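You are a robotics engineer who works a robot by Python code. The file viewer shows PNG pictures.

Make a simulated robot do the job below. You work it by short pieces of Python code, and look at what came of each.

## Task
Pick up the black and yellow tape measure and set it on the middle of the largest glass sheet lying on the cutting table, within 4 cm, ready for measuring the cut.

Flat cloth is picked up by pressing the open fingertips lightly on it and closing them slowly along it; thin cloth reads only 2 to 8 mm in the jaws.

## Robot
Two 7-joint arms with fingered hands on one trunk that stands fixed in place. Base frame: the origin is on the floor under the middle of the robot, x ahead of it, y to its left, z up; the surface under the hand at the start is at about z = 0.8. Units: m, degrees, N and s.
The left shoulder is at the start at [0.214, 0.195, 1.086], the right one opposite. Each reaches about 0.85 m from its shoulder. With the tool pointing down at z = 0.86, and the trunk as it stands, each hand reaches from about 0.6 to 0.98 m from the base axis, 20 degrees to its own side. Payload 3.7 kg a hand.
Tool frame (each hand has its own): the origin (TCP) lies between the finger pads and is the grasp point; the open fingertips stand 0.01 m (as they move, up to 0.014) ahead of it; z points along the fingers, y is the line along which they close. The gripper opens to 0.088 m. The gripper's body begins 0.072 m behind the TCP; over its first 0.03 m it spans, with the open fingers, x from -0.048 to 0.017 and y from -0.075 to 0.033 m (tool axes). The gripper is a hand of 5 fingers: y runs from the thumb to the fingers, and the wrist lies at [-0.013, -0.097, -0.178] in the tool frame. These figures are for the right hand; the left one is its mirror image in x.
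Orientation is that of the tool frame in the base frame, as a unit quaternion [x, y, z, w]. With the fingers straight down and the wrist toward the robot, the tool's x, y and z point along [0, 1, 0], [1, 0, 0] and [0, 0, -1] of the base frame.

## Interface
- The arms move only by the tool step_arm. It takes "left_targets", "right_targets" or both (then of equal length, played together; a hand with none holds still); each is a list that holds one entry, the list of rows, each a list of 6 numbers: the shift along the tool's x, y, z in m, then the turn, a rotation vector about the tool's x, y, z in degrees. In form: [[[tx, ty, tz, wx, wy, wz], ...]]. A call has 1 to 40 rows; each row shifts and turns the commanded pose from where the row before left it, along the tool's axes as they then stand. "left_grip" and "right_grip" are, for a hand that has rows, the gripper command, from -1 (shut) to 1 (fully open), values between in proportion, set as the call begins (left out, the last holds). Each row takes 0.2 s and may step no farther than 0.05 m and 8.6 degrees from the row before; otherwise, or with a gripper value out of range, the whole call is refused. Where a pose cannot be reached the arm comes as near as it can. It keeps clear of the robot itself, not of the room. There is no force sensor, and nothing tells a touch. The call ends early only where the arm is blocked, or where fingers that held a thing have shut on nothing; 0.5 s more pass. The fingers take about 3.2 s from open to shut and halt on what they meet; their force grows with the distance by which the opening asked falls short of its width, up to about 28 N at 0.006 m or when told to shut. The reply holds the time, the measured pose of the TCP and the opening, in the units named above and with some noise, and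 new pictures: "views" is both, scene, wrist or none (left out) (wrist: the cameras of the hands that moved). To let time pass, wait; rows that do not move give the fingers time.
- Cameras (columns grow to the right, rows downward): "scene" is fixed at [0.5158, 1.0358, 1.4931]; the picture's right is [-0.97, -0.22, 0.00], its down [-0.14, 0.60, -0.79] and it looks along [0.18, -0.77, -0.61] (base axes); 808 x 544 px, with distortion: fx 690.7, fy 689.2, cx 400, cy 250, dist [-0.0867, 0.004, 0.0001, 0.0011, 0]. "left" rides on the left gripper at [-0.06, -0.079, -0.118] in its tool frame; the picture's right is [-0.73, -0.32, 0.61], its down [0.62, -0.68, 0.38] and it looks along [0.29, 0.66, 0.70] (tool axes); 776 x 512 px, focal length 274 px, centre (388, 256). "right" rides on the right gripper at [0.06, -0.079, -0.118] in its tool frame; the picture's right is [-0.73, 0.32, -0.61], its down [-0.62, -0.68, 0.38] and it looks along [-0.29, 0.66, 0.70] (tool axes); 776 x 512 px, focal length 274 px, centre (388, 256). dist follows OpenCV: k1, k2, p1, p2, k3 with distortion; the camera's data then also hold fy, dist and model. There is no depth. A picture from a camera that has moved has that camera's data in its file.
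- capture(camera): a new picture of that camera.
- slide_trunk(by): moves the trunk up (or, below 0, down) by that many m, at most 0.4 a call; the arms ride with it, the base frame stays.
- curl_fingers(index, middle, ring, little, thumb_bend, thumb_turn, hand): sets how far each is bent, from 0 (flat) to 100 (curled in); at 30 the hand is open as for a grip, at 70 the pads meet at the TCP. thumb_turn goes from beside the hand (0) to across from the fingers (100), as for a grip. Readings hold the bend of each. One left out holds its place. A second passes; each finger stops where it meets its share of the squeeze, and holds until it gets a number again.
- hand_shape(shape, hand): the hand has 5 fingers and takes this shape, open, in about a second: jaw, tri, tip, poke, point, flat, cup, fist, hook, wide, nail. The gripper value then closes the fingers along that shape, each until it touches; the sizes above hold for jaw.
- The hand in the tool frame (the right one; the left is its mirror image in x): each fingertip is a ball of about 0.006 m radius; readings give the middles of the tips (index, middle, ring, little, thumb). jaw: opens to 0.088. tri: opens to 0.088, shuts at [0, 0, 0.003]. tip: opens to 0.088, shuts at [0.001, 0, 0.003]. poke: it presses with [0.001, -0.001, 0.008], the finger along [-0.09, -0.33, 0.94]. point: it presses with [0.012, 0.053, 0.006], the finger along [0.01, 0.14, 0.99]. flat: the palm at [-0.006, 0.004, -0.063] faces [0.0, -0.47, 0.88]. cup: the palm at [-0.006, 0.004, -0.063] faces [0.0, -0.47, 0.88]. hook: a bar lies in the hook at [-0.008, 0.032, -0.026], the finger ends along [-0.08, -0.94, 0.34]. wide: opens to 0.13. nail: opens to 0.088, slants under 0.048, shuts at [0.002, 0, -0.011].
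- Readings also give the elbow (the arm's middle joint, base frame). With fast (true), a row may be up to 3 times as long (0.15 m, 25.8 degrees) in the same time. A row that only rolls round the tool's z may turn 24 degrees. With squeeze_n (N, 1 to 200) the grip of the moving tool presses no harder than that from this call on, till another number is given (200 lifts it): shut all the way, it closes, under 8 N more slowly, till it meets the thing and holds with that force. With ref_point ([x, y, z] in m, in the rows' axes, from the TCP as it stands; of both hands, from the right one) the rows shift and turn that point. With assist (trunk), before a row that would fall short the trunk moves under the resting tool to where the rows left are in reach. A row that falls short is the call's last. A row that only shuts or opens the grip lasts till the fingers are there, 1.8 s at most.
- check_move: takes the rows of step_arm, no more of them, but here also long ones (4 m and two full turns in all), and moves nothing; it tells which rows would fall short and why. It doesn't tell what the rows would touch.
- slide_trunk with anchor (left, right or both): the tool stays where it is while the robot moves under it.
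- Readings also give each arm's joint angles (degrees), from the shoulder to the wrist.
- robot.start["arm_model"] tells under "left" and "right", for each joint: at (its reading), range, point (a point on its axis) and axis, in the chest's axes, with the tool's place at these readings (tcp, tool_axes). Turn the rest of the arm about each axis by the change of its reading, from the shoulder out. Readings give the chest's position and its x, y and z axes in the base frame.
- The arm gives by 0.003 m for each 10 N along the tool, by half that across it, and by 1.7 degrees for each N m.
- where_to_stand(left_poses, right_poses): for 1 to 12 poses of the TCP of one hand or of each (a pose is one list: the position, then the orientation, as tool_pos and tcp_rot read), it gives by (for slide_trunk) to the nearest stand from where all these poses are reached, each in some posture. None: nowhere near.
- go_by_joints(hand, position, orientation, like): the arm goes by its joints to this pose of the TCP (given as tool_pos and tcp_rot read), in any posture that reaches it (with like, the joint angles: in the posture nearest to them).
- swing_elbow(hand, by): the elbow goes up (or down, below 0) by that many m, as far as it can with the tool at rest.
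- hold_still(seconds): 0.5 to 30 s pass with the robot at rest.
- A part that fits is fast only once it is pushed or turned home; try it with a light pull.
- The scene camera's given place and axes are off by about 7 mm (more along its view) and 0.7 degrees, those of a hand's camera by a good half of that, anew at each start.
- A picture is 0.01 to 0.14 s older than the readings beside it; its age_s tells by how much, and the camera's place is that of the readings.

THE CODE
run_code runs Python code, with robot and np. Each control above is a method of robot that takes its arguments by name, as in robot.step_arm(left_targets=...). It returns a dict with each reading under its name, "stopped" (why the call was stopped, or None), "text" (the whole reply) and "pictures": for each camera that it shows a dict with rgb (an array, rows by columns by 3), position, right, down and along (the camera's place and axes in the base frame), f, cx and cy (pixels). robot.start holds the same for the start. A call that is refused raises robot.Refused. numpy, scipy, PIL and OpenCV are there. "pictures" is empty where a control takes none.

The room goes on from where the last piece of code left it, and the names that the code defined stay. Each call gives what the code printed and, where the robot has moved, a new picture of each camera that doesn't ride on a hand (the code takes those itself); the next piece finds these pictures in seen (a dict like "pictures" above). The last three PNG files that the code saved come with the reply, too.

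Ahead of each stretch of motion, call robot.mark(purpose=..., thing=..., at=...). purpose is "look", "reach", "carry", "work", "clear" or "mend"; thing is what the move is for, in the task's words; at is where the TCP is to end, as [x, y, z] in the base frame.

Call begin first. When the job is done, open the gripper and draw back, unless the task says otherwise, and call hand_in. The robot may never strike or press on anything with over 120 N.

Request:
begin()

```text
The code runs in /workdir/runs/start0.
time_s: 0.0
left_tool_pos: [0.3962, 0.4468, 1.1118]
left_tcp_rot: [0.707, 0.707, 0.0, 0.0]
left_gripper_width: 0.0877
left_shape: jaw
left_bend: [30.0, 30.0, 30.0, 30.0, 30.0, 97.0]
left_fingertips: [[-0.0051, 0.0491, 0.0025], [0.0089, 0.0497, 0.0029], [0.0232, 0.0498, -0.0006], [0.036, 0.0489, -0.0161], [0.0002, -0.0501, 0.0018]]
left_joint angles: [0.8, 70.4, 97.6, 126.0, 100.7, -115.2, 18.4]
left_elbow: [0.1656, 0.5197, 1.0214]
right_tool_pos: [0.5349, 0.0722, 1.0948]
right_tcp_rot: [0.707, 0.708, 0.001, 0.0]
right_gripper_width: 0.0878
right_shape: jaw
right_bend: [30.0, 30.0, 30.0, 30.0, 30.0, 97.0]
right_fingertips: [[0.0053, 0.0494, 0.0016], [-0.0084, 0.0499, 0.0032], [-0.0231, 0.0501, -0.0004], [-0.0354, 0.0483, -0.0161], [0.0006, -0.0495, 0.0015]]
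right_joint angles: [143.0, 10.6, -70.7, 116.7, -99.4, 111.6, -78.7]
right_elbow: [0.5235, -0.2275, 1.2036]
trunk travel left (down, up): [-0.113, 0.302]
chest position: [0.1979, 0.0007, 1.0969]
chest axes: [[0.83, 0.0003, -0.5578], [-0.0004, 1.0, 0.0], [0.5578, 0.0002, 0.83]]
at 0 s; pictures: scene
```

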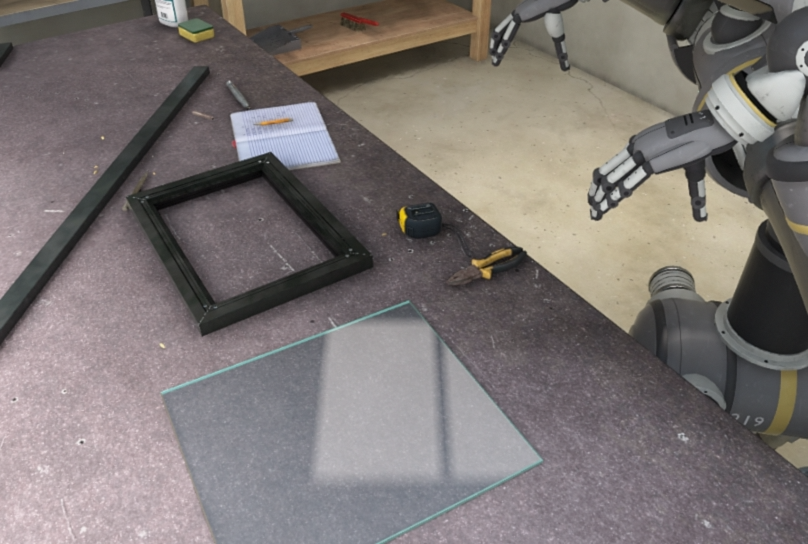

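```python
from PIL import Image
import cv2
print(robot.start.keys())
P={}
for c in ['scene','left','right']:
    r=robot.capture(camera=c)
    p=r['pictures'][c]; P[c]=p
    print(c,{k:v for k,v in p.items() if k!='rgb'})
    im=Image.fromarray(p['rgb']); im=im.resize((im.width*2,im.height*2),Image.LANCZOS); im.save(c+'0.png')
print(robot.start['arm_model'])
```

```text
dict_keys(['stopped', 'text', 'time_s', 'left_tool_pos', 'left_tcp_rot', 'left_gripper_width', 'left_shape', 'left_bend', 'left_fingertips', 'left_joint angles', 'left_elbow', 'right_tool_pos', 'right_tcp_rot', 'right_gripper_width', 'right_shape', 'right_bend', 'right_fingertips', 'right_joint angles', 'right_elbow', 'trunk travel left (down, up)', 'chest position', 'chest axes', 'pictures', 'arm_model'])
scene {'position': array([0.5158, 1.0358, 1.4931]), 'right': array([-0.9746, -0.2239,  0.    ]), 'down': array([-0.1371,  0.5968, -0.7906]), 'along': array([ 0.177 , -0.7705, -0.6123]), 'f': 690.7, 'cx': 400.0, 'cy': 250.0, 'fy': 689.2, 'dist': array([-0.0867,  0.004 ,  0.0001,  0.0011,  0.    ]), 'model': 'radial', 'age_s': 0.126}
left {'position': array([0.316 , 0.3883, 1.2298]), 'right': array([-0.3218, -0.7252, -0.6088]), 'down': array([-0.6815,  0.6237, -0.3827]), 'along': array([ 0.6573,  0.2918, -0.695 ]), 'f': 273.5, 'cx': 388.0, 'cy': 256.0, 'age_s': 0.12}
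right {'position': array([0.4553, 0.1332, 1.2146]), 'right': array([ 0.3215, -0.7269,  0.6068]), 'down': array([-0.6817, -0.6225, -0.3845]), 'along': array([ 0.6572, -0.2901, -0.6956]), 'f': 273.5, 'cx': 388.0, 'cy': 256.0, 'age_s': 0.122}
{'left': {'at': [0.81, 70.38, 97.62, 126.03, 100.68, -115.17, 18.36], 'range': [[-66.0, 170.0], [-23.0, 147.0], [-147.0, 147.0], [2.0, 144.0], [-164.0, 164.0], [-115.0, 115.0], [-172.0, 172.0]], 'point': [[0.02, 0.125, 0.0], [0.02, 0.195, 0.0], [0.0205, 0.289, -0.0335], [0.0172, 0.5185, -0.0838], [0.0029, 0.5192, 0.018], [-0.0223, 0.4597, 0.2166], [0.0296, 0.4597, 0.1986]], 'axis': [[0.0, -1.0, 0.0], [0.9999, 0.0, 0.0142], [-0.0048, -0.9419, 0.3358], [0.9893, 0.0445, 0.139], [0.1207, 0.2849, -0.9509], [-0.1028, -0.9492, -0.2974], [-0.945, -0.0002, 0.3272]], 'slides': [False, False, False, False, False, False, False], 'tcp': [0.1573, 0.4471, 0.1231], 'tool_axes': [[-0.0003, 1.0, -0.0002], [0.83, 0.0003, 0.5578], [0.5578, 0.0, -0.83]]}, 'right': {'at': [142.99, 10.61, -70.72, 116.73, -99.44, 111.63, -78.7], 'range': [[-66.0, 170.0], [-23.0, 147.0], [-147.0, 147.0], [2.0, 144.0], [-164.0, 164.0], [-115.0, 115.0], [-172.0, 172.0]], 'point': [[0.02, -0.125, 0.0], [0.02, -0.195, 0.0], [0.0791, -0.2134, 0.0784], [0.2121, -0.2285, 0.2713], [0.1857, -0.1313, 0.2919], [0.1004, 0.0591, 0.2811], [0.1524, 0.0591, 0.2631]], 'axis': [[0.0, -1.0, 0.0], [0.7986, 0.0, -0.6019], [0.5916, -0.1842, 0.7849], [-0.7904, -0.3246, 0.5196], [-0.4082, 0.9114, -0.0516], [-0.321, -0.1962, -0.9265], [0.9449, 0.0002, -0.3274]], 'slides': [False, False, False, False, False, False, False], 'tcp': [0.28, 0.0718, 0.1875], 'tool_axes': [[-0.0003, 1.0, -0.0002], [0.8301, 0.0003, 0.5576], [0.5576, 0.0, -0.8301]]}}
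at 0 s; pictures: scene0.png, left0.png, right0.png
```

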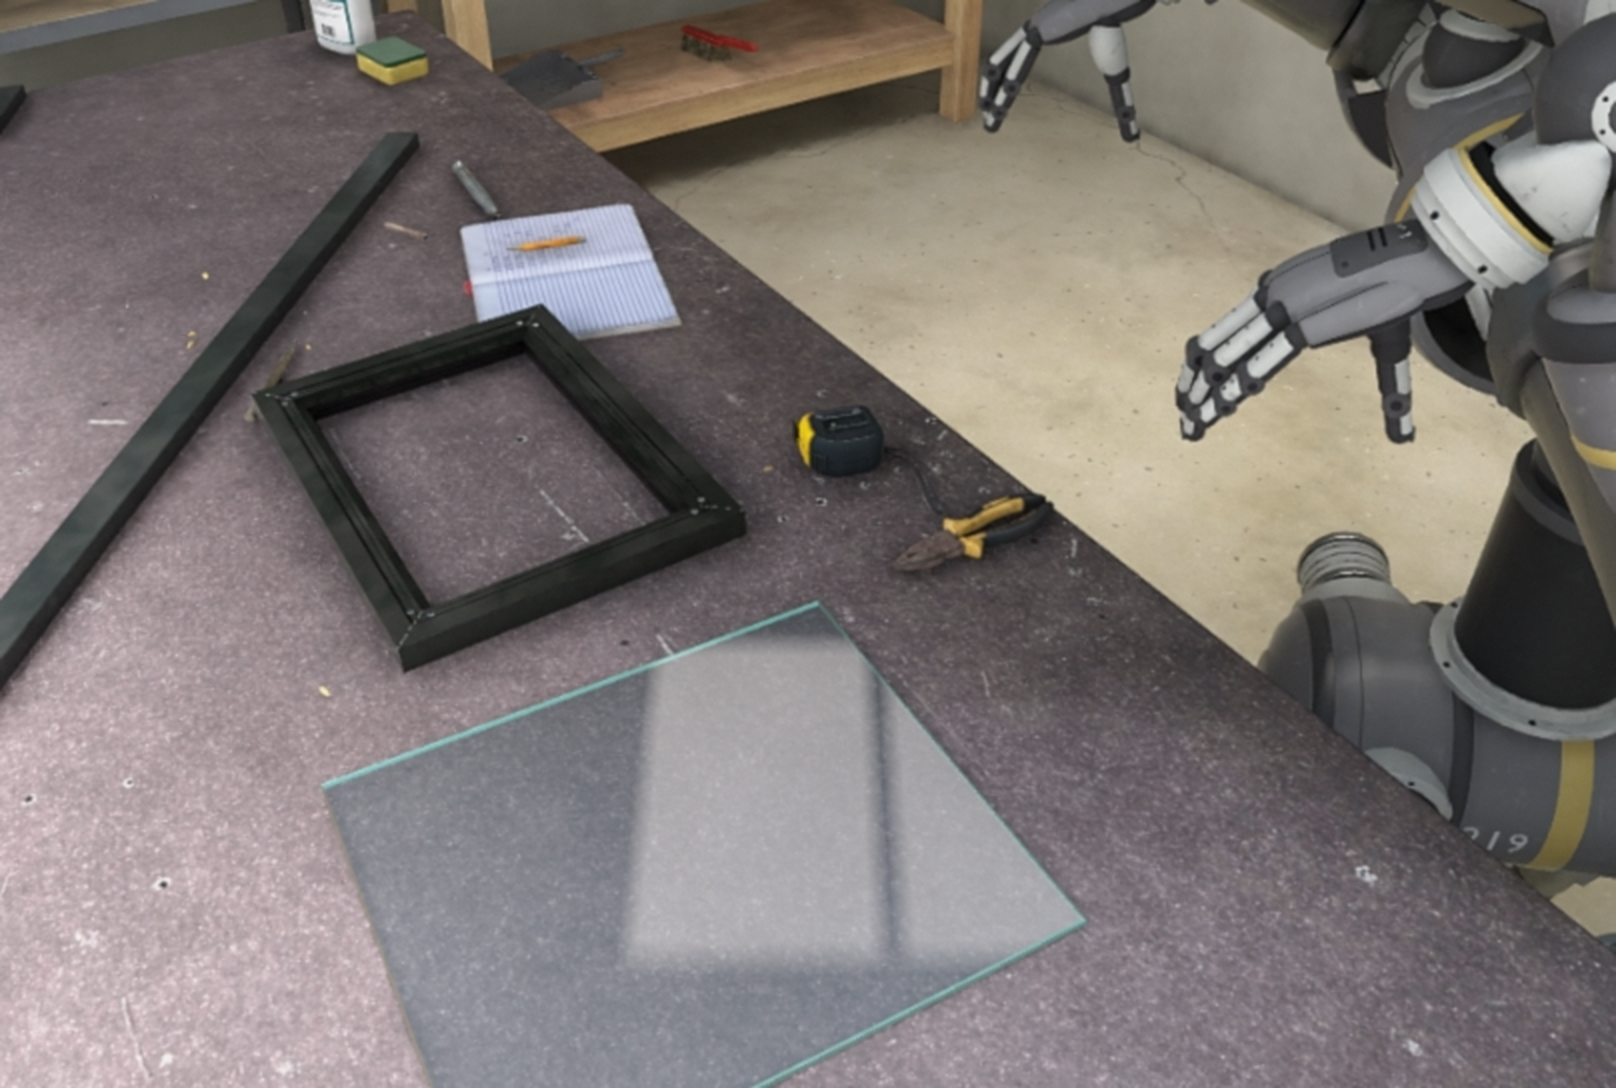

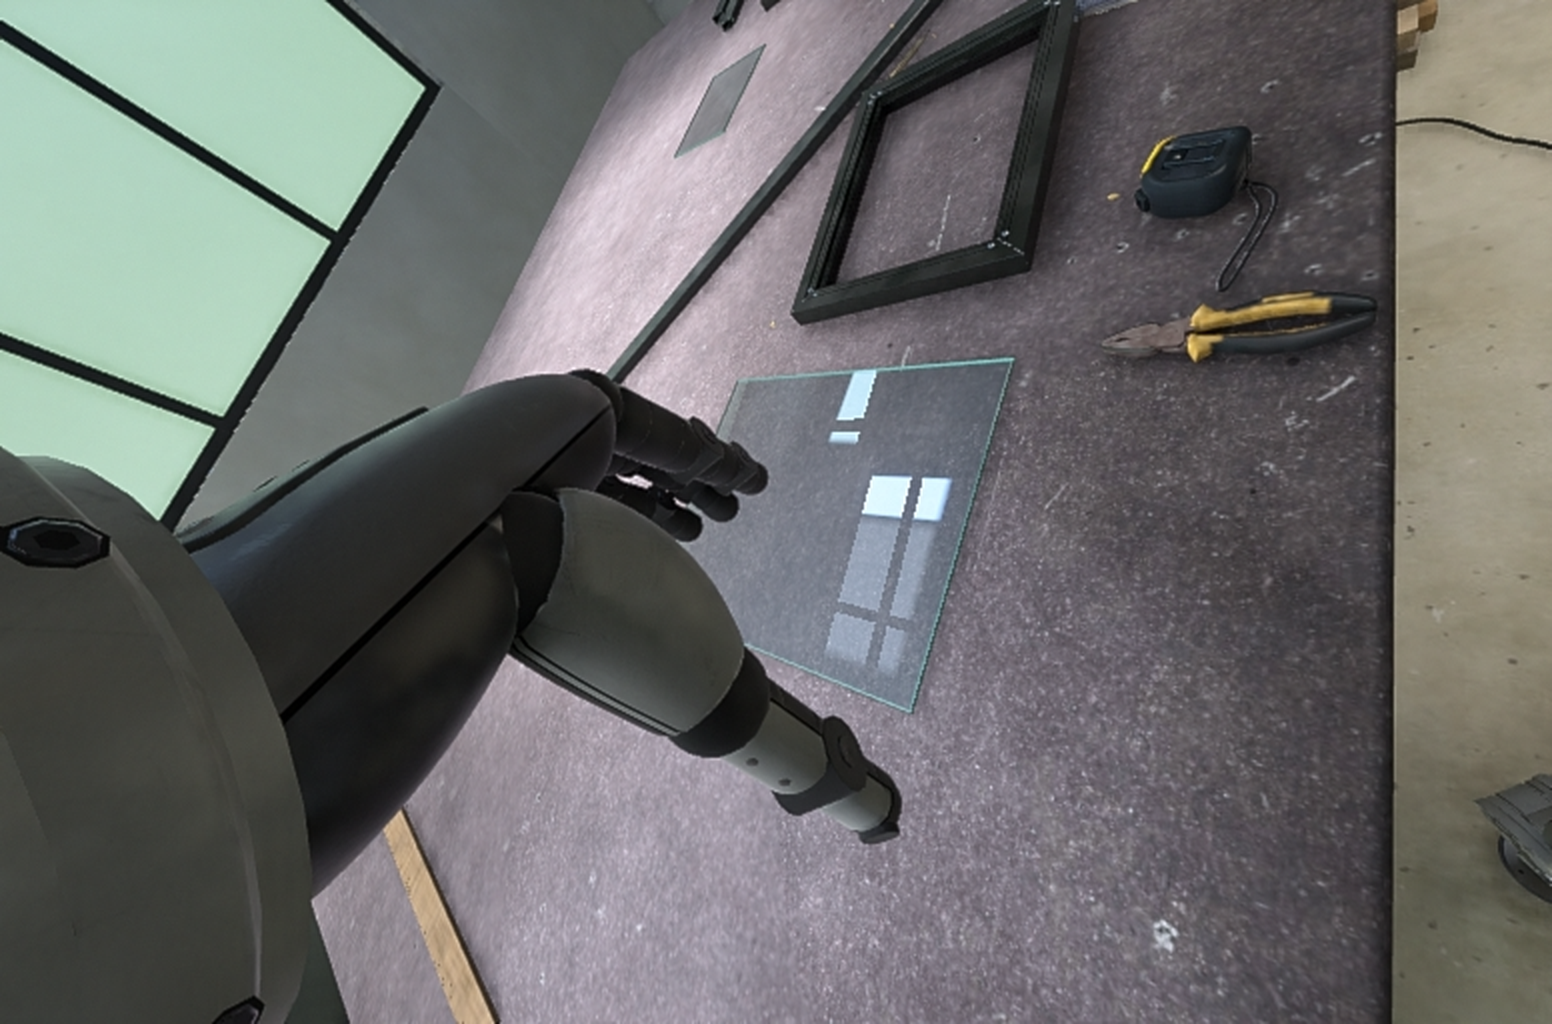

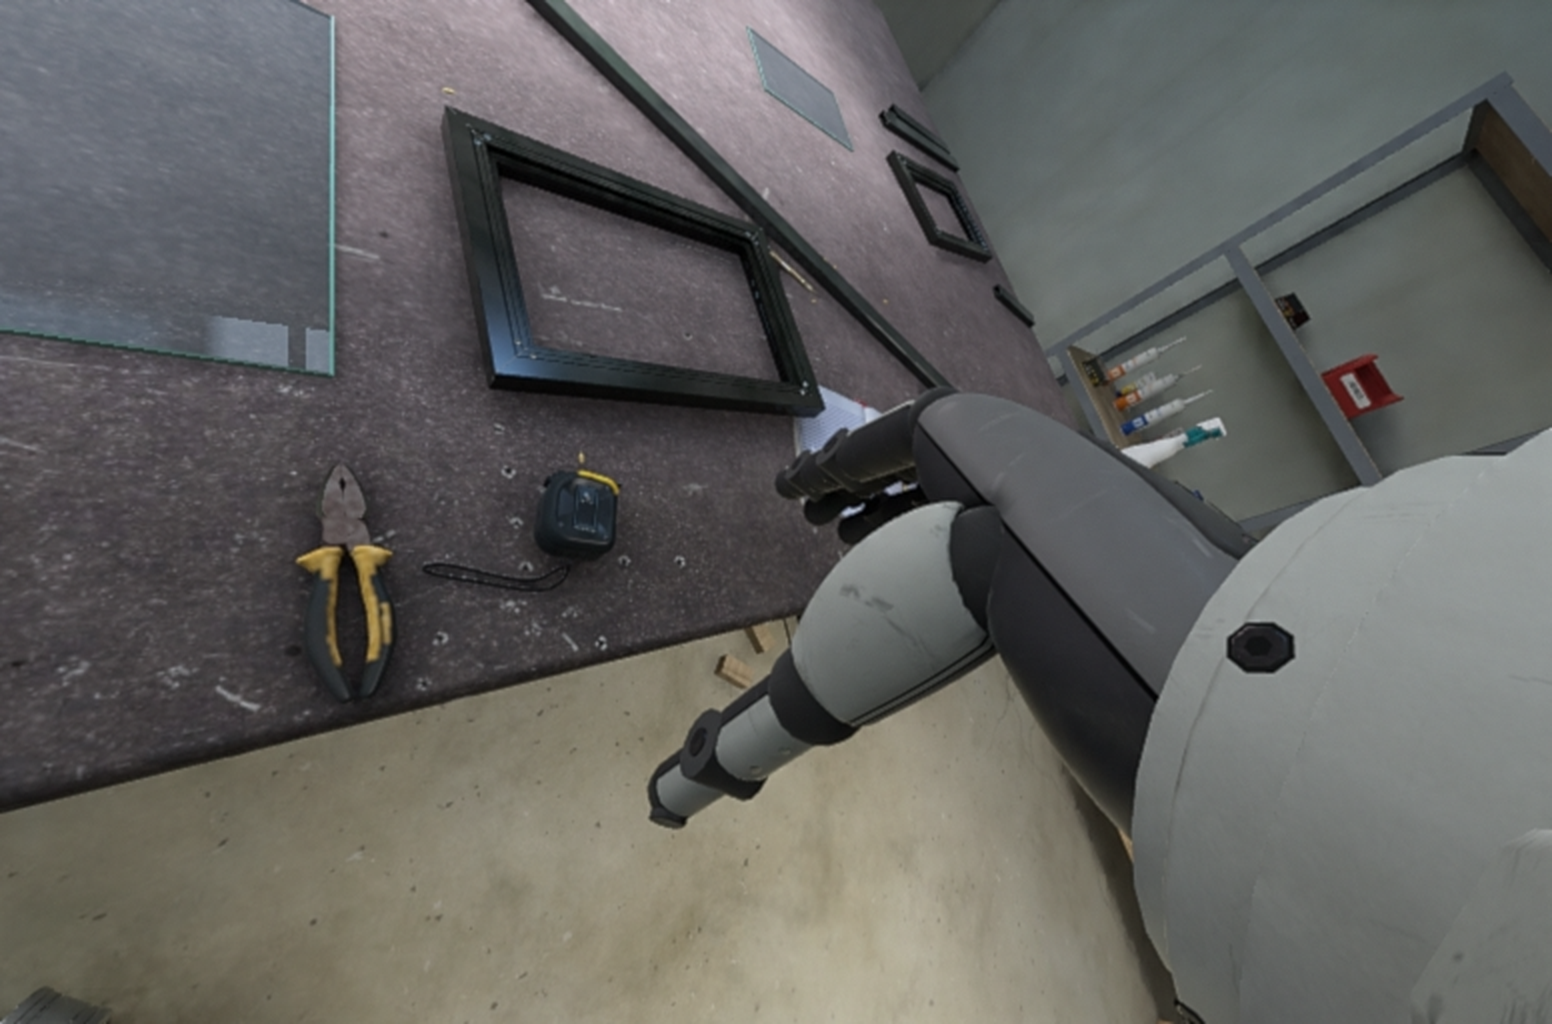

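```python
def ray(p,u,v):
    fx=p['f']; fy=p.get('fy',fx)
    if 'dist' in p:
        K=np.array([[fx,0,p['cx']],[0,fy,p['cy']],[0,0,1]])
        x,y=cv2.undistortPoints(np.array([[[u,v]]],float),K,np.array(p['dist']))[0,0]
    else: x,y=(u-p['cx'])/fx,(v-p['cy'])/fy
    d=x*np.array(p['right'])+y*np.array(p['down'])+np.array(p['along'])
    return np.array(p['position']),d/np.linalg.norm(d)
def onz(p,u,v,z):
    o,d=ray(p,u,v); return o+d*(z-o[2])/d[2]
def tri(obs):
    A=np.zeros((3,3));b=np.zeros(3);R=[ray(*o) for o in obs]
    for o,d in R:
        M=np.eye(3)-np.outer(d,d);A+=M;b+=M@o
    X=np.linalg.solve(A,b)
    return X,[np.linalg.norm(np.cross(X-o,d)) for o,d in R]
def proj(p,X):
    d=np.array(X)-p['position']; x,y=d@p['right']/(d@p['along']),d@p['down']/(d@p['along'])
    if 'dist' in p:
        k1,k2,p1,p2,k3=p['dist'];r2=x*x+y*y;s=1+k1*r2+k2*r2*r2
        x,y=x*s+2*p1*x*y+p2*(r2+2*x*x),y*s+p1*(r2+2*y*y)+2*p2*x*y
    return np.array([p['cx']+p['f']*x,p['cy']+p.get('fy',p['f'])*y])
np.set_printoptions(precision=4,suppress=True)
S,L,Rr=P['scene'],P['left'],P['right']
print('c1',tri([(S,409,301.5),(L,506.5,179.5),(Rr,166.5,187.5)]))
print('c2',tri([(S,162,393),(L,368.5,191),(Rr,167,8)]))
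print('c3',tri([(S,542,461),(L,456,356)]))
print('plier tip',tri([(S,446,283.5),(L,551,172.5),(Rr,170,231.5)]))
print('chip',tri([(S,384,234.5),(L,556.5,98.5),(Rr,290.5,229)]))
print('chip2',tri([(S,162,345.5),(L,386,162.5),(Rr,224,45)]))
print('hole',tri([(S,410.5,250.5),(L,561,123),(Rr,254,235.5)]))
for uv in [(747,27),(830,90),(852,150),(767,91)]: print(onz(Rr,uv[0]/2,uv[1]/2,0.8))
def crop(p,c,h,name,k=10,gam=0.6):
    a=p['rgb'][int(c[1]-h):int(c[1]+h),int(c[0]-h):int(c[0]+h)]
    a=(255*(a/255.)**gam).astype(np.uint8)
    Image.fromarray(a).resize((a.shape[1]*k,a.shape[0]*k),Image.BICUBIC).save(name)
crop(S,(425,225),45,'a.png');crop(L,(600,95),45,'b.png');crop(Rr,(285,260),45,'c.png')
```

```text
c1 (array([0.6669, 0.2964, 0.812 ]), [np.float64(0.005080672048194615), np.float64(0.005647466247216746), np.float64(0.004974119485300563)])
c2 (array([0.9413, 0.5396, 0.8141]), [np.float64(0.0025461403509252994), np.float64(0.006273430865311226), np.float64(0.004925472896038746)])
c3 (array([0.4589, 0.5324, 0.8087]), [np.float64(0.0028837254215669764), np.float64(0.002883725421566941)])
plier tip (array([0.6185, 0.248 , 0.8151]), [np.float64(0.007052217180066209), np.float64(0.007679584760458322), np.float64(0.00594045849054491)])
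chip (array([0.7418, 0.1409, 0.809 ]), [np.float64(0.006873022898156081), np.float64(0.008329247553610895), np.float64(0.007100107824216707)])
chip2 (array([0.9832, 0.4591, 0.8107]), [np.float64(0.0036026172178486365), np.float64(0.008054108808629641), np.float64(0.006629159464744234)])
hole (array([0.6893, 0.1743, 0.8101]), [np.float64(0.007018898705296392), np.float64(0.008226994092143704), np.float64(0.006734344558132431)])
[1.7892 0.4551 0.8   ]
[1.9408 0.278  0.8   ]
[1.795  0.1574 0.8   ]
[1.6461 0.3366 0.8   ]
at 0 s; pictures: a.png, b.png, c.png
```

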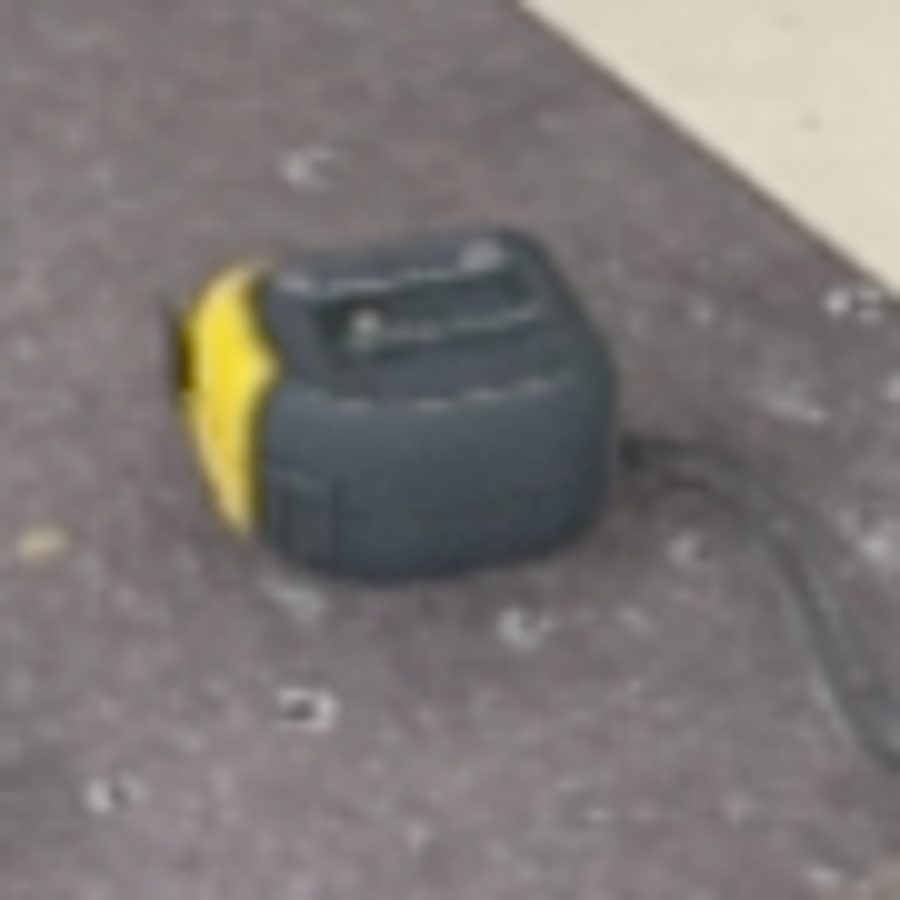

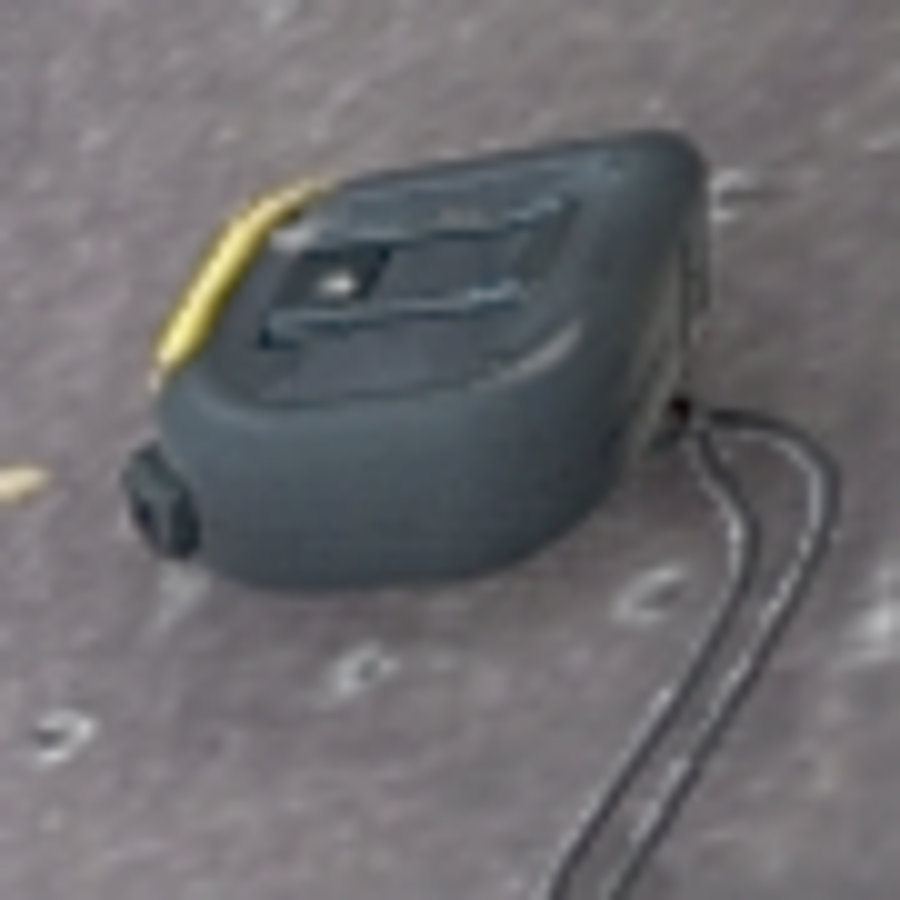

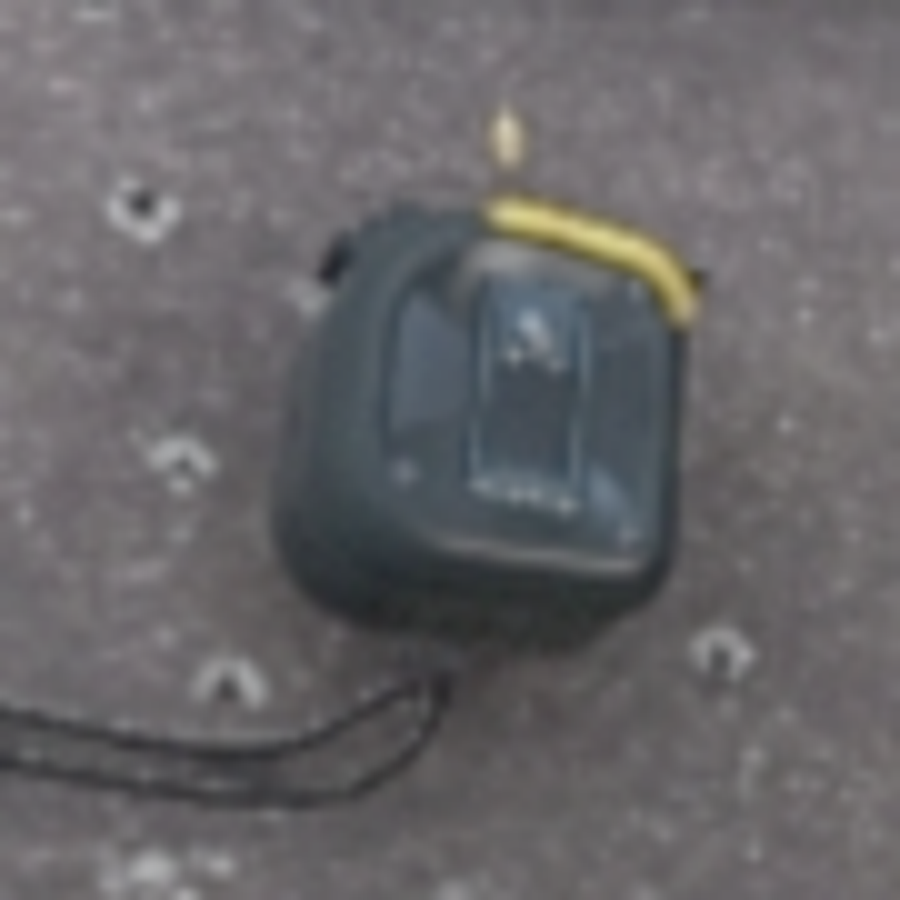

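```python
from scipy.optimize import least_squares
from scipy.spatial.transform import Rotation as Rot
st=robot.start
def tips(r,h):
    R=Rot.from_quat(r[h+'_tcp_rot']);return R.apply(np.array(r[h+'_fingertips']))+np.array(r[h+'_tool_pos'])
ims=[]
for cam,h,c in [(S,'left',(650,190)),(S,'right',(535,60)),(L,'left',(390,330)),(Rr,'right',(390,330))]:
    hh=60 if cam is S else 110
    k=600/(2*hh)
    a=cam['rgb'][max(0,c[1]-hh):c[1]+hh,c[0]-hh-10:c[0]+hh+10]
    a=(255*(a/255.)**0.6).astype(np.uint8)
    a=cv2.resize(a,None,fx=k,fy=k,interpolation=cv2.INTER_CUBIC)
    for t in tips(st,h):
        uv=proj(cam,t); rad=0.006*cam['f']/((t-cam['position'])@cam['along'])
        cv2.circle(a,(int((uv[0]-(c[0]-hh-10)+.5)*k),int((uv[1]-max(0,c[1]-hh)+.5)*k)),int(rad*k),(255,0,0),1)
    b=np.zeros((600,700,3),np.uint8);b[:a.shape[0],:a.shape[1]]=a[:600,:700];ims.append(b)
Image.fromarray(np.vstack([np.hstack(ims[:2]),np.hstack(ims[2:])])).save('a.png')
def ortho(p,z,x0,x1,y0,y1,res):
    xs=np.arange(x1,x0,-res);ys=np.arange(y1,y0,-res)
    X,Y=np.meshgrid(xs,ys,indexing='ij')
    W=np.stack([X,Y,np.full_like(X,z)],-1).reshape(-1,3)
    uv=proj(p,W); bad=(W-p['position'])@p['along']<0.01
    uv[:,bad]=-10
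    return cv2.remap(p['rgb'],uv[0].reshape(X.shape).astype(np.float32),uv[1].reshape(X.shape).astype(np.float32),cv2.INTER_CUBIC)
Image.fromarray(np.hstack([ortho(p,0.81,0,2.4,-0.8,1.8,0.004) for p in (S,L,Rr)])).save('b.png')
```

```text
at 0 s; pictures: a.png, b.png
```

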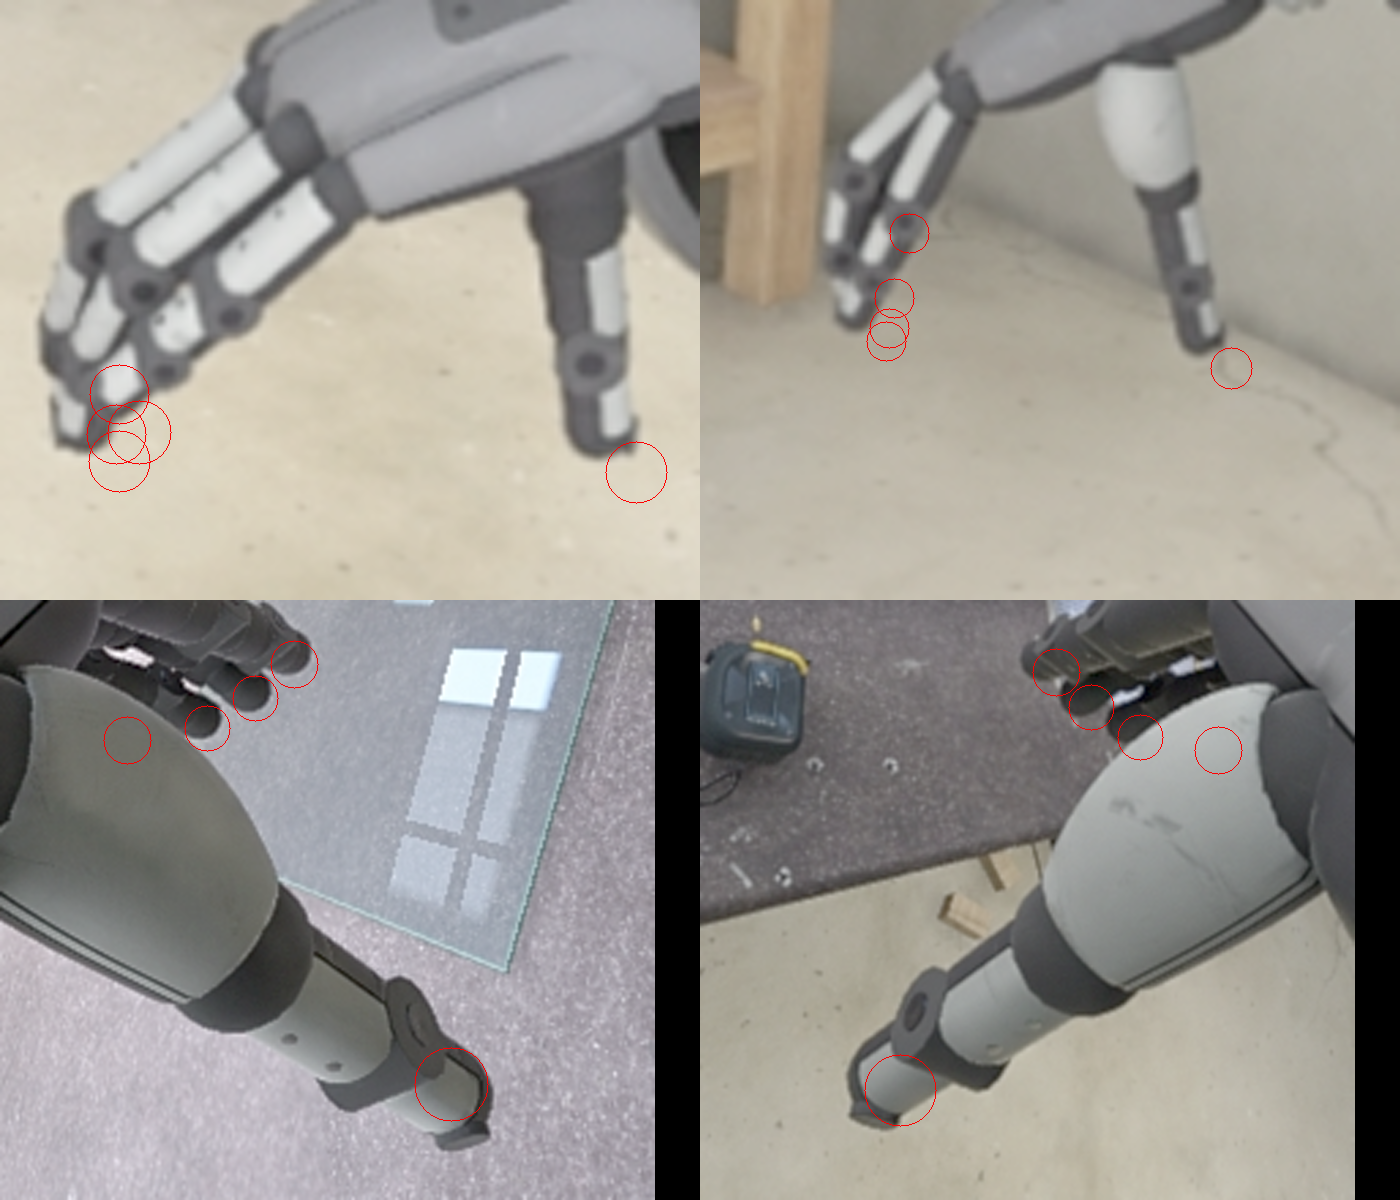

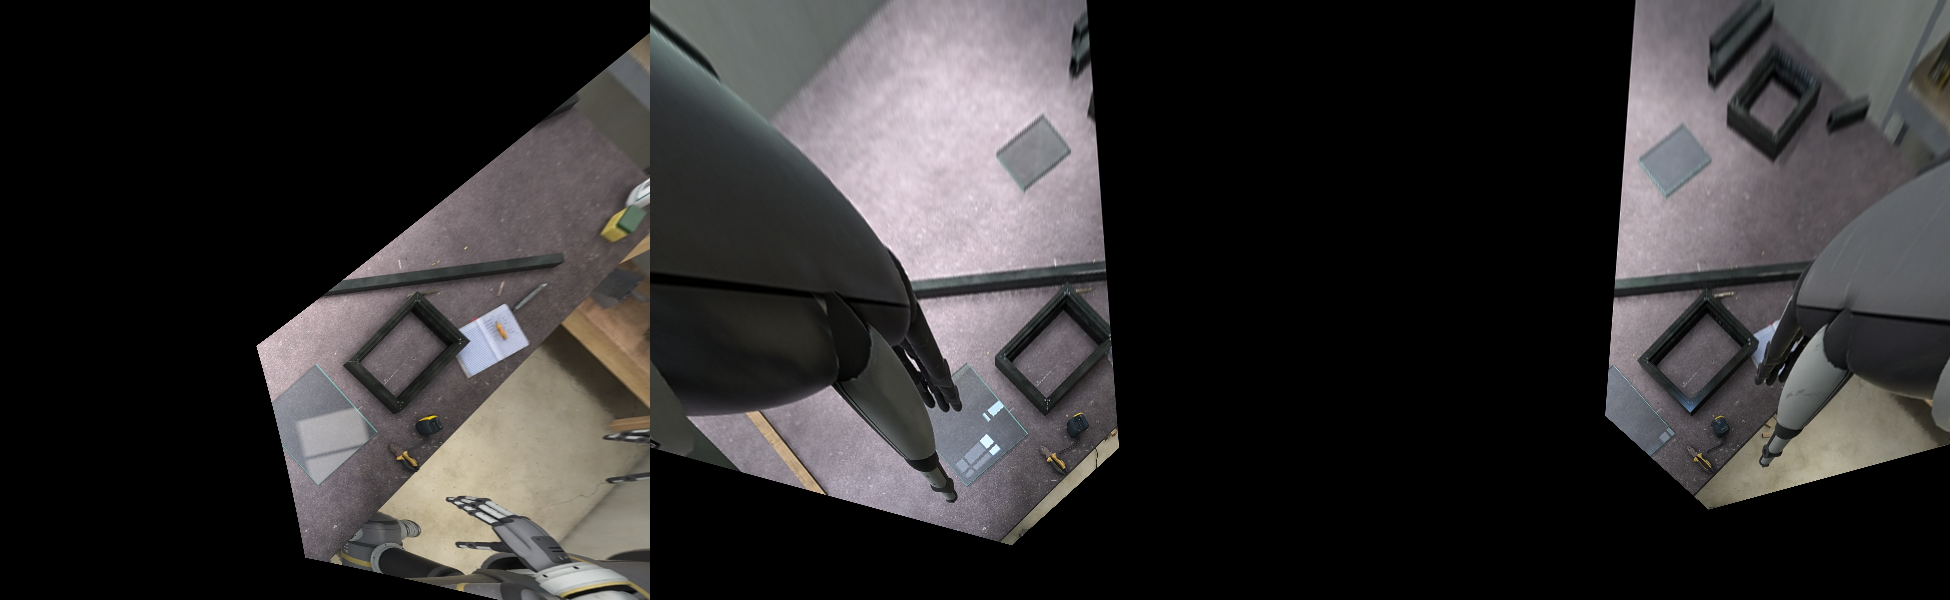

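```python
def cc(c,u,v,h=45,k=10): return (c[0]-h+u/k-.5,c[1]-h+v/k-.5)
cS,cL,cR=(425,225),(600,95),(285,260)
def hf(u,v): return (u/2-.25,v/2-.25)
pts=[ # name, {cam:uv}, height over table or None
('c1',{0:hf(818,602),1:hf(1013,358),2:hf(333,375)},0.003),
('c2',{0:hf(323,786),1:hf(737,381),2:hf(334,16)},0.003),
('c3',{0:hf(1085,921),1:hf(912,712)},0.003),
('chip',{0:cc(cS,40,545),1:cc(cL,15,483),2:cc(cR,508,140)},0.001),
('chip2',{0:hf(324,691),1:hf(772,325),2:hf(448,90)},0.001),
('h1',{0:cc(cS,303,708),1:cc(cL,57,735),2:cc(cR,142,203)},0),
('h2',{0:cc(cS,527,625),1:cc(cL,365,673),2:cc(cR,183,465)},0),
('h3',{0:cc(cS,695,548),1:cc(cL,657,595),2:cc(cR,230,686)},0),
('screw',{0:cc(cS,364,328),1:cc(cL,340,281),2:cc(cR,530,328)},None),
('fr1',{0:hf(701,499),1:hf(1005,233),2:hf(527,346)},None),
('fr2',{0:hf(535,323),1:hf(1055,3),2:hf(805,390)},None),
('splat',{0:hf(1365,874),1:hf(1163,935)},0),
('h4',{0:hf(521,439),1:hf(968,158),2:hf(688,337)},0),
]
known=[(0,tips(st,'left')[4],(699.7,214.7)),(0,tips(st,'left')[2],(596.3,213.7)),(0,tips(st,'right')[4],(564.3,65.9)),(0,tips(st,'right')[0],(495.1,61.3)),
(1,tips(st,'left')[0],(376.6,239.3)),(1,tips(st,'left')[1],(361.9,252.5)),(1,tips(st,'left')[2],(343.9,263.5)),
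(2,tips(st,'right')[0],(395.3,241.5)),(2,tips(st,'right')[1],(409.2,254.7)),(2,tips(st,'right')[2],(427.2,266.4))]
def adj(p,x):
    q=dict(p);M=np.stack([p['right'],p['down'],p['along']],1)
    q['position']=p['position']+M@x[:3];M2=M@Rot.from_rotvec(x[3:6]).as_matrix()
    q['right'],q['down'],q['along']=M2.T;return q
cams=[S,L,Rr]
def res(x):
    cs=[adj(cams[i],x[6*i:6*i+6]) for i in range(3)];r=[]
    for i,s in enumerate([1,.6,.6]): r+=list(x[6*i:6*i+3]/(0.005*s))+list(x[6*i+3:6*i+6]/(np.radians(0.5)*s))
    for j,(n,o,h) in enumerate(pts):
        X=x[19+3*j:22+3*j]
        for i,uv in o.items(): r+=list((proj(cs[i],X)-uv)/0.6)
        if h is not None: r.append((X[2]-x[18]-h)/0.001)
    for i,X,uv in known: r+=list((proj(cs[i],X)-uv)/(1.2 if i==0 else 2.5))
    return np.array(r)
x0=np.r_[np.zeros(18),0.81,np.concatenate([tri([(cams[i],*uv) for i,uv in o.items()])[0] for n,o,h in pts])]
sol=least_squares(res,x0,x_scale=0.01,loss='soft_l1');x=sol.x
cov=np.linalg.inv(sol.jac.T@sol.jac)
print('cost',sol.cost,'table',x[18],np.sqrt(cov[18,18]));print(x[:18].reshape(3,6))
CAL=x[:18].reshape(3,6).copy();ZT=x[18]
C=[adj(cams[i],CAL[i]) for i in range(3)]
W={}
for j,(n,o,h) in enumerate(pts):
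    W[n]=x[19+3*j:22+3*j];print(n,W[n],[np.round(proj(C[i],W[n])-uv,1) for i,uv in o.items()])
a,b=W['c2']-W['c1'],W['c3']-W['c1'];print(np.linalg.norm(a),np.linalg.norm(b),a@b,(W['c2']+W['c3'])/2)
def grid(a,x0,x1,y0,y1,res,step=0.02):
    a=(255*(a/255.)**0.6).astype(np.uint8).copy()
    for xx in np.arange(x0,x1,step):
        r=int((x1-xx)/res);cv2.line(a,(0,r),(a.shape[1],r),(255,80,80),1);cv2.putText(a,'%.2f'%xx,(0,r-2),0,.4,(255,255,0))
    for yy in np.arange(y0,y1,step):
        c=int((y1-yy)/res);cv2.line(a,(c,0),(c,a.shape[0]),(255,80,80),1);cv2.putText(a,'%.2f'%yy,(c,10),0,.4,(255,255,0))
    return a
box=(0.58,0.78,0.02,0.22,0.0004)
Image.fromarray(np.vstack([np.hstack([grid(ortho(p,z,*box),*box) for p in C]) for z in (ZT,ZT+0.035)])).save('b.png')
```

```text
cost 36.634007972567055 table 0.8029689386543746 0.0018928742220148292
[[ 0.002   0.003  -0.0006 -0.0043  0.0055  0.0097]
 [ 0.0001  0.001   0.0086 -0.009  -0.0001 -0.0034]
 [ 0.0025  0.0017  0.0021 -0.0064  0.0016 -0.0047]]
c1 [0.6659 0.297  0.8056] [array([-0.4, -0.4]), array([0.6, 0.1]), array([-0.3, -0.2])]
c2 [0.941  0.54   0.8069] [array([-0.2,  0. ]), array([0.1, 0.1]), array([-0.2,  0.5])]
c3 [0.4563 0.5369 0.8057] [array([-0.2, -0.2]), array([-0.1,  0.4])]
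chip [0.7404 0.142  0.8038] [array([ 0.1, -0.2]), array([0.1, 0.2]), array([ 0.1, -0.2])]
chip2 [0.9819 0.4596 0.8042] [array([0.1, 0.2]), array([0. , 0.2]), array([ 0.5, -0.2])]
h1 [0.6888 0.1755 0.8031] [array([ 0.1, -0.1]), array([-0.2,  0.2]), array([0.1, 0.1])]
h2 [0.6576 0.1458 0.8026] [array([-0.1, -0. ]), array([ 0.1, -0.3]), array([-0.3, -0.1])]
h3 [0.6335 0.1196 0.8028] [array([0.2, 0.1]), array([-0.1, -0.2]), array([-0., -0.])]
screw [0.69   0.1196 0.8407] [array([ 0.2, -0.5]), array([-0.4,  0.6]), array([0.4, 0.2])]
fr1 [0.7722 0.2285 0.8327] [array([ 0.2, -0.4]), array([-2.5,  0.6]), array([0.2, 0.5])]
fr2 [0.9968 0.0031 0.8322] [array([-0. ,  0.2]), array([-0.1, -0.3]), array([-0.2,  0.1])]
splat [0.2896 0.4685 0.8033] [array([0.1, 0.2]), array([ 0.1, -0.2])]
h4 [0.9586 0.1454 0.8029] [array([-0.1,  0.5]), array([ 3.5, -8.6]), array([-0.3, -1.2])]
0.3670084526167924 0.3185872320659758 0.00062164116582222 [0.6986 0.5384 0.8063]
at 0 s; pictures: b.png
```

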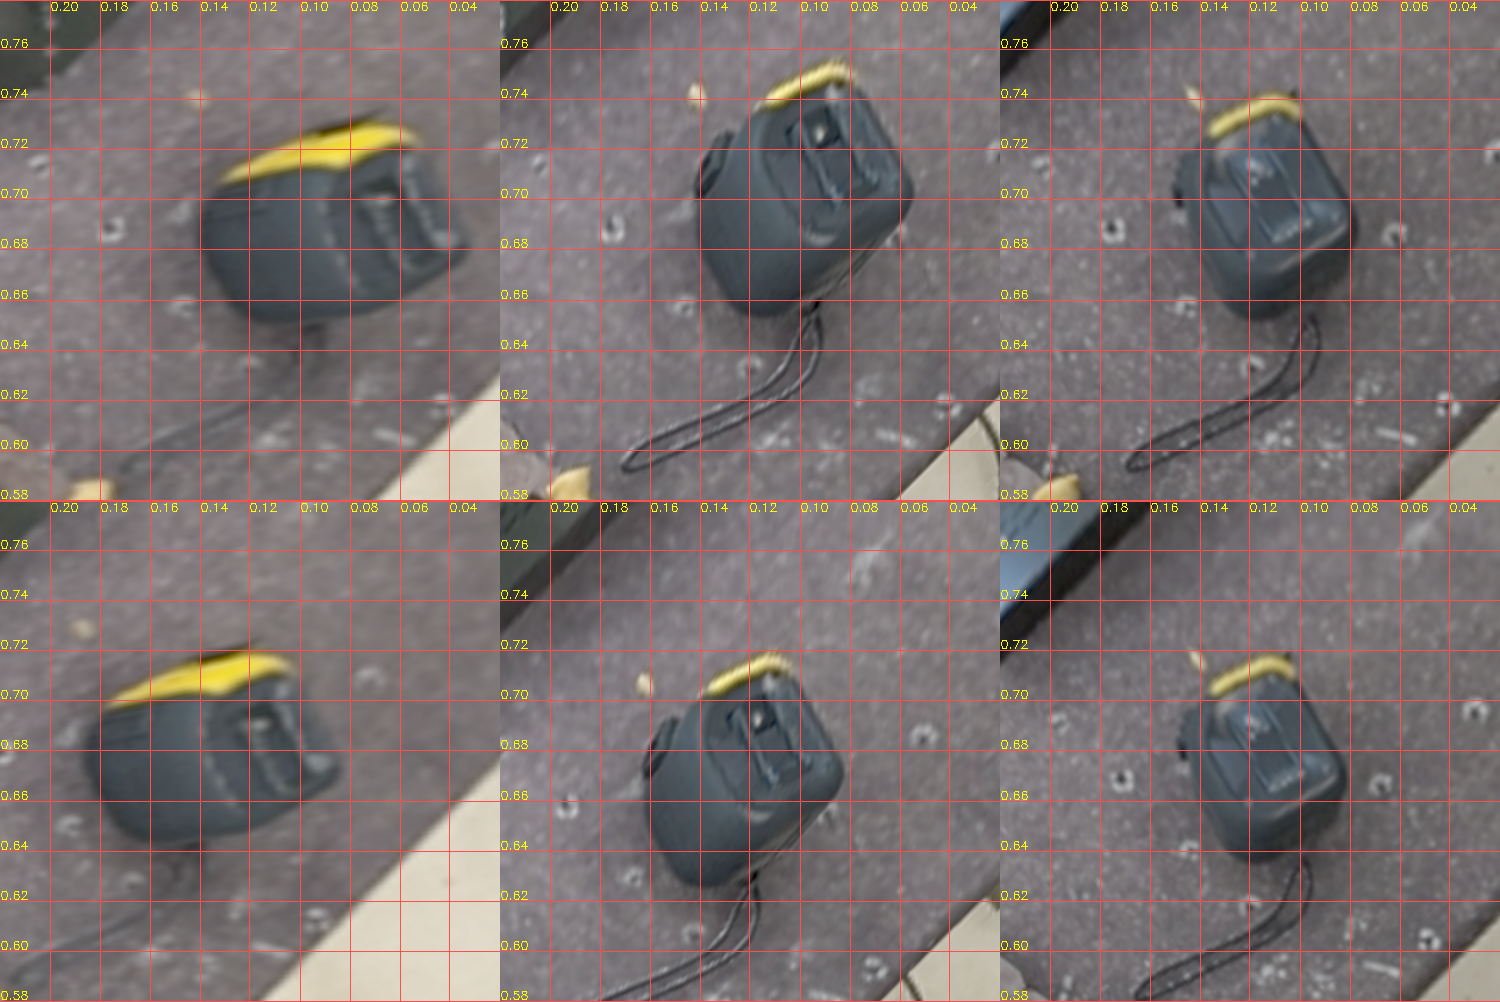

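```python
def shape_pts(q):
    cx,cy,th,a,b,h,n=q
    t=np.linspace(0,2*np.pi,80,endpoint=False);out=[]
    for zf,ins in [(0,.005),(.08,.0015),(.2,0),(.8,0),(.92,.0015),(1,.005)]:
        u=(a-ins)*np.sign(np.cos(t))*np.abs(np.cos(t))**(2/n);v=(b-ins)*np.sign(np.sin(t))*np.abs(np.sin(t))**(2/n)
        out.append(np.c_[cx+u*np.cos(th)-v*np.sin(th),cy+u*np.sin(th)+v*np.cos(th),np.full_like(u,ZT+zf*h)])
    return np.vstack(out)
sil=[[(185,310),(235,262),(500,228),(545,245),(615,365),(612,470),(560,545),(380,582),(290,570),(235,530),(185,410)],
[(160,370),(240,215),(310,180),(660,132),(705,160),(700,280),(610,490),(490,575),(280,590),(205,560)],
[(390,208),(520,200),(640,237),(695,300),(678,540),(650,600),(550,650),(360,625),(290,570),(272,500),(300,340)]]
ang=np.linspace(0,2*np.pi,36,endpoint=False);D=np.c_[np.cos(ang),np.sin(ang)]
sils=[np.array([cc(c,*p) for p in s]) for c,s in zip((cS,cL,cR),sil)]
def r2(q): 
    X=shape_pts(q);return np.concatenate([(D@proj(C[i],X)).max(1)-(D@sils[i].T).max(1) for i in range(3)])
s2=least_squares(r2,[.683,.117,.48,.031,.026,.036,4],x_scale=[.01,.01,.1,.01,.01,.01,1]);Q=s2.x;print(Q,np.degrees(Q[2]),np.std(s2.fun))
def Rdown(yaw): return Rot.from_euler('z',yaw,degrees=True)*Rot.from_matrix(np.array([[0,1,0],[1,0,0],[0,0,-1.]]).T)
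def rows_from(p,R,poses):
    rows=[]
    for p2,R2 in poses:
        rows.append([float(v) for v in np.r_[R.inv().apply(p2-p),(R.inv()*R2).as_rotvec(degrees=True)]]);p,R=p2,R2
    return rows
def pose(r,h='left'): return np.array(r[h+'_tool_pos']),Rot.from_quat(r[h+'_tcp_rot'])
def bez(cp,t):
    cp=[np.array(c,float) for c in cp]
    while len(cp)>1: cp=[a*(1-t)+b*t for a,b in zip(cp,cp[1:])]
    return cp[0]
def path(cp,R0,R1,n):
    tt=np.linspace(0,1,400);pp=np.array([bez(cp,t) for t in tt]);s=np.r_[0,np.cumsum(np.linalg.norm(np.diff(pp,axis=0),axis=1))]
    rv=(R0.inv()*R1).as_rotvec();out=[]
    for i in range(1,n+1):
        u=i/n;e=0.3*u+0.7*(3*u*u-2*u**3)
        out.append((bez(cp,np.interp(e*s[-1],s,tt)),R0*Rot.from_rotvec(rv*e)))
    return out
p0,R0=pose(st)
for yaw,y2 in [(-62,-20),(-62,-62),(28,28)]:
    pre=np.array([.683,.117,.90]);g=np.array([.683,.117,.822])
    ps=path([p0,pre],R0,Rdown(yaw),16)+[(g,Rdown(yaw)),(pre,Rdown(yaw))]+path([pre,[.699,.538,.9]],Rdown(yaw),Rdown(y2),12)+[(np.array([.699,.538,.825]),Rdown(y2))]
    print(yaw,y2,robot.check_move(left_targets=[rows_from(p0,R0,ps)])['text'])
```

```text
[0.6843 0.1133 0.4827 0.0323 0.0279 0.0376 3.3039] 27.657611203716694 0.8667722805335862
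-62 -20 every row is in reach
left fingertips at the last pose, as now bent (base frame): [[0.744, 0.517, 0.823], [0.749, 0.53, 0.822], [0.754, 0.543, 0.825], [0.757, 0.556, 0.841], [0.652, 0.555, 0.824]]
-62 -62 every row is in reach
left fingertips at the last pose, as now bent (base frame): [[0.718, 0.493, 0.823], [0.731, 0.499, 0.822], [0.743, 0.505, 0.825], [0.754, 0.513, 0.841], [0.676, 0.583, 0.824]]
28 28 left hand would fall short: row 14, 15, 16, 17, 18, 19 (row 14: the arm would meet the other arm; short by 0.018 m and 1.0 degrees; another posture of the arm reaches the last pose; with assist the robot looks for a place from which the rows are in reach)
left fingertips at the last pose, as now bent (base frame): [[0.745, 0.557, 0.823], [0.739, 0.57, 0.822], [0.733, 0.582, 0.825], [0.725, 0.593, 0.841], [0.655, 0.515, 0.824]]
at 0 s; pictures: scene
```

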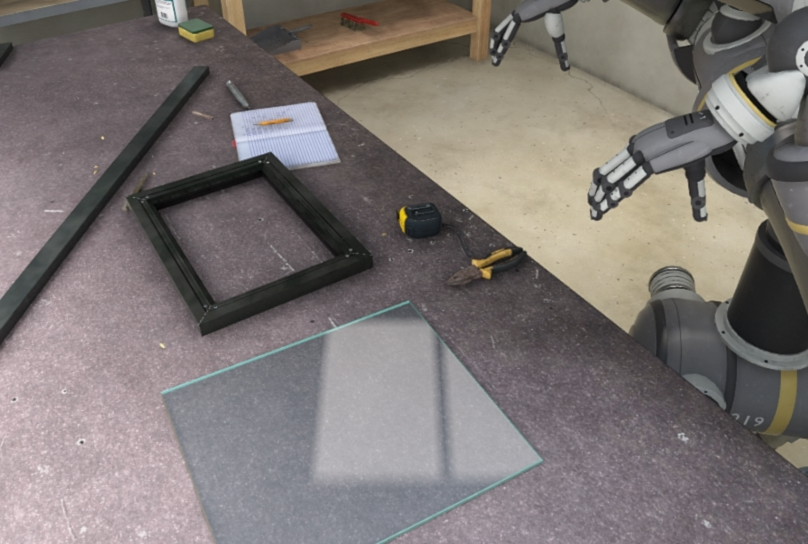

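```python
th=Q[2];U=np.array([np.cos(th),np.sin(th),0]);YAW=np.degrees(th)-90
G=np.array([Q[0],Q[1]+0.0005,ZT+0.019])-0.004*U
pre=G+[0,0,0.06]
p0,R0=pose(st)
ps=path([p0,[0.60,0.30,1.06],pre+[0,0.01,0.08],pre],R0,Rdown(YAW),16)
rows=rows_from(p0,R0,ps)
print(np.max(np.linalg.norm(np.array(rows)[:,:3],axis=1)),np.max(np.linalg.norm(np.array(rows)[:,3:],axis=1)))
print('cam to right tips',min(np.min(np.linalg.norm(tips(st,'right')-(p+R.apply([-0.06,-0.079,-0.118])),axis=1)) for p,R in ps))
t=robot.check_move(left_targets=[rows])['text'];print(t)
if t.startswith('every'):
    robot.mark(purpose='reach',thing='black and yellow tape measure',at=[float(v) for v in G])
    r=robot.step_arm(left_targets=[rows],left_grip=1,views='both');print(r['text'])
    cmd=ps[-1]
    pl=adj(r['pictures']['left'],CAL[1])
    a=cv2.resize((255*(pl['rgb']/255.)**0.7).astype(np.uint8),None,fx=2,fy=2,interpolation=cv2.INTER_CUBIC)
    hull=cv2.convexHull(((proj(pl,shape_pts(Q)).T+.5)*2).astype(np.int32));cv2.polylines(a,[hull],True,(255,0,0),1)
    for n in ['h1','h2','h3','chip','screw']: cv2.circle(a,tuple(int(v) for v in (proj(pl,W[n])+.5)*2),5,(0,255,0),1)
    Image.fromarray(a).save('a.png')
```

```text
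0.04351972069130167 5.2388306210158015
cam to right tips 0.10091196622252498
every row is in reach
left fingertips at the last pose, as now bent (base frame): [[0.7, 0.067, 0.88], [0.712, 0.072, 0.879], [0.725, 0.079, 0.882], [0.735, 0.087, 0.898], [0.658, 0.157, 0.881]]
time_s: 3.7
left_tool_pos: [0.6818, 0.1117, 0.8814]
left_tcp_rot: [0.971, 0.239, -0.001, -0.001]
left_gripper_width: 0.0877
left_shape: jaw
left_bend: [30.0, 30.0, 30.0, 30.0, 30.0, 97.0]
left_fingertips: [[-0.0051, 0.0491, 0.0025], [0.0089, 0.0497, 0.0029], [0.0232, 0.0498, -0.0006], [0.036, 0.0489, -0.0161], [0.0002, -0.0501, 0.0018]]
left_joint angles: [-43.8, 130.6, 69.0, 105.6, 102.3, -40.3, -12.3]
left_elbow: [0.4495, 0.4284, 1.1294]
right_tool_pos: [0.5349, 0.072, 1.0949]
right_tcp_rot: [0.707, 0.708, 0.001, 0.0]
right_gripper_width: 0.0878
right_shape: jaw
right_bend: [30.0, 30.0, 30.0, 30.0, 30.0, 97.0]
right_fingertips: [[0.0053, 0.0494, 0.0016], [-0.0084, 0.0499, 0.0032], [-0.0231, 0.0501, -0.0004], [-0.0354, 0.0483, -0.0161], [0.0006, -0.0495, 0.0015]]
right_joint angles: [142.9, 10.6, -70.8, 116.7, -99.5, 111.6, -78.7]
right_elbow: [0.5242, -0.2248, 1.2042]
left joints allow a turn about the tool's z of: [70.0, -70.0]
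trunk travel left (down, up): [-0.113, 0.302]
chest position: [0.1976, 0.0005, 1.0973]
chest axes: [[0.8307, 0.0, -0.5568], [0.0, 1.0, 0.0001], [0.5568, -0.0001, 0.8307]]
at 4 s; pictures: scene, a.png
```

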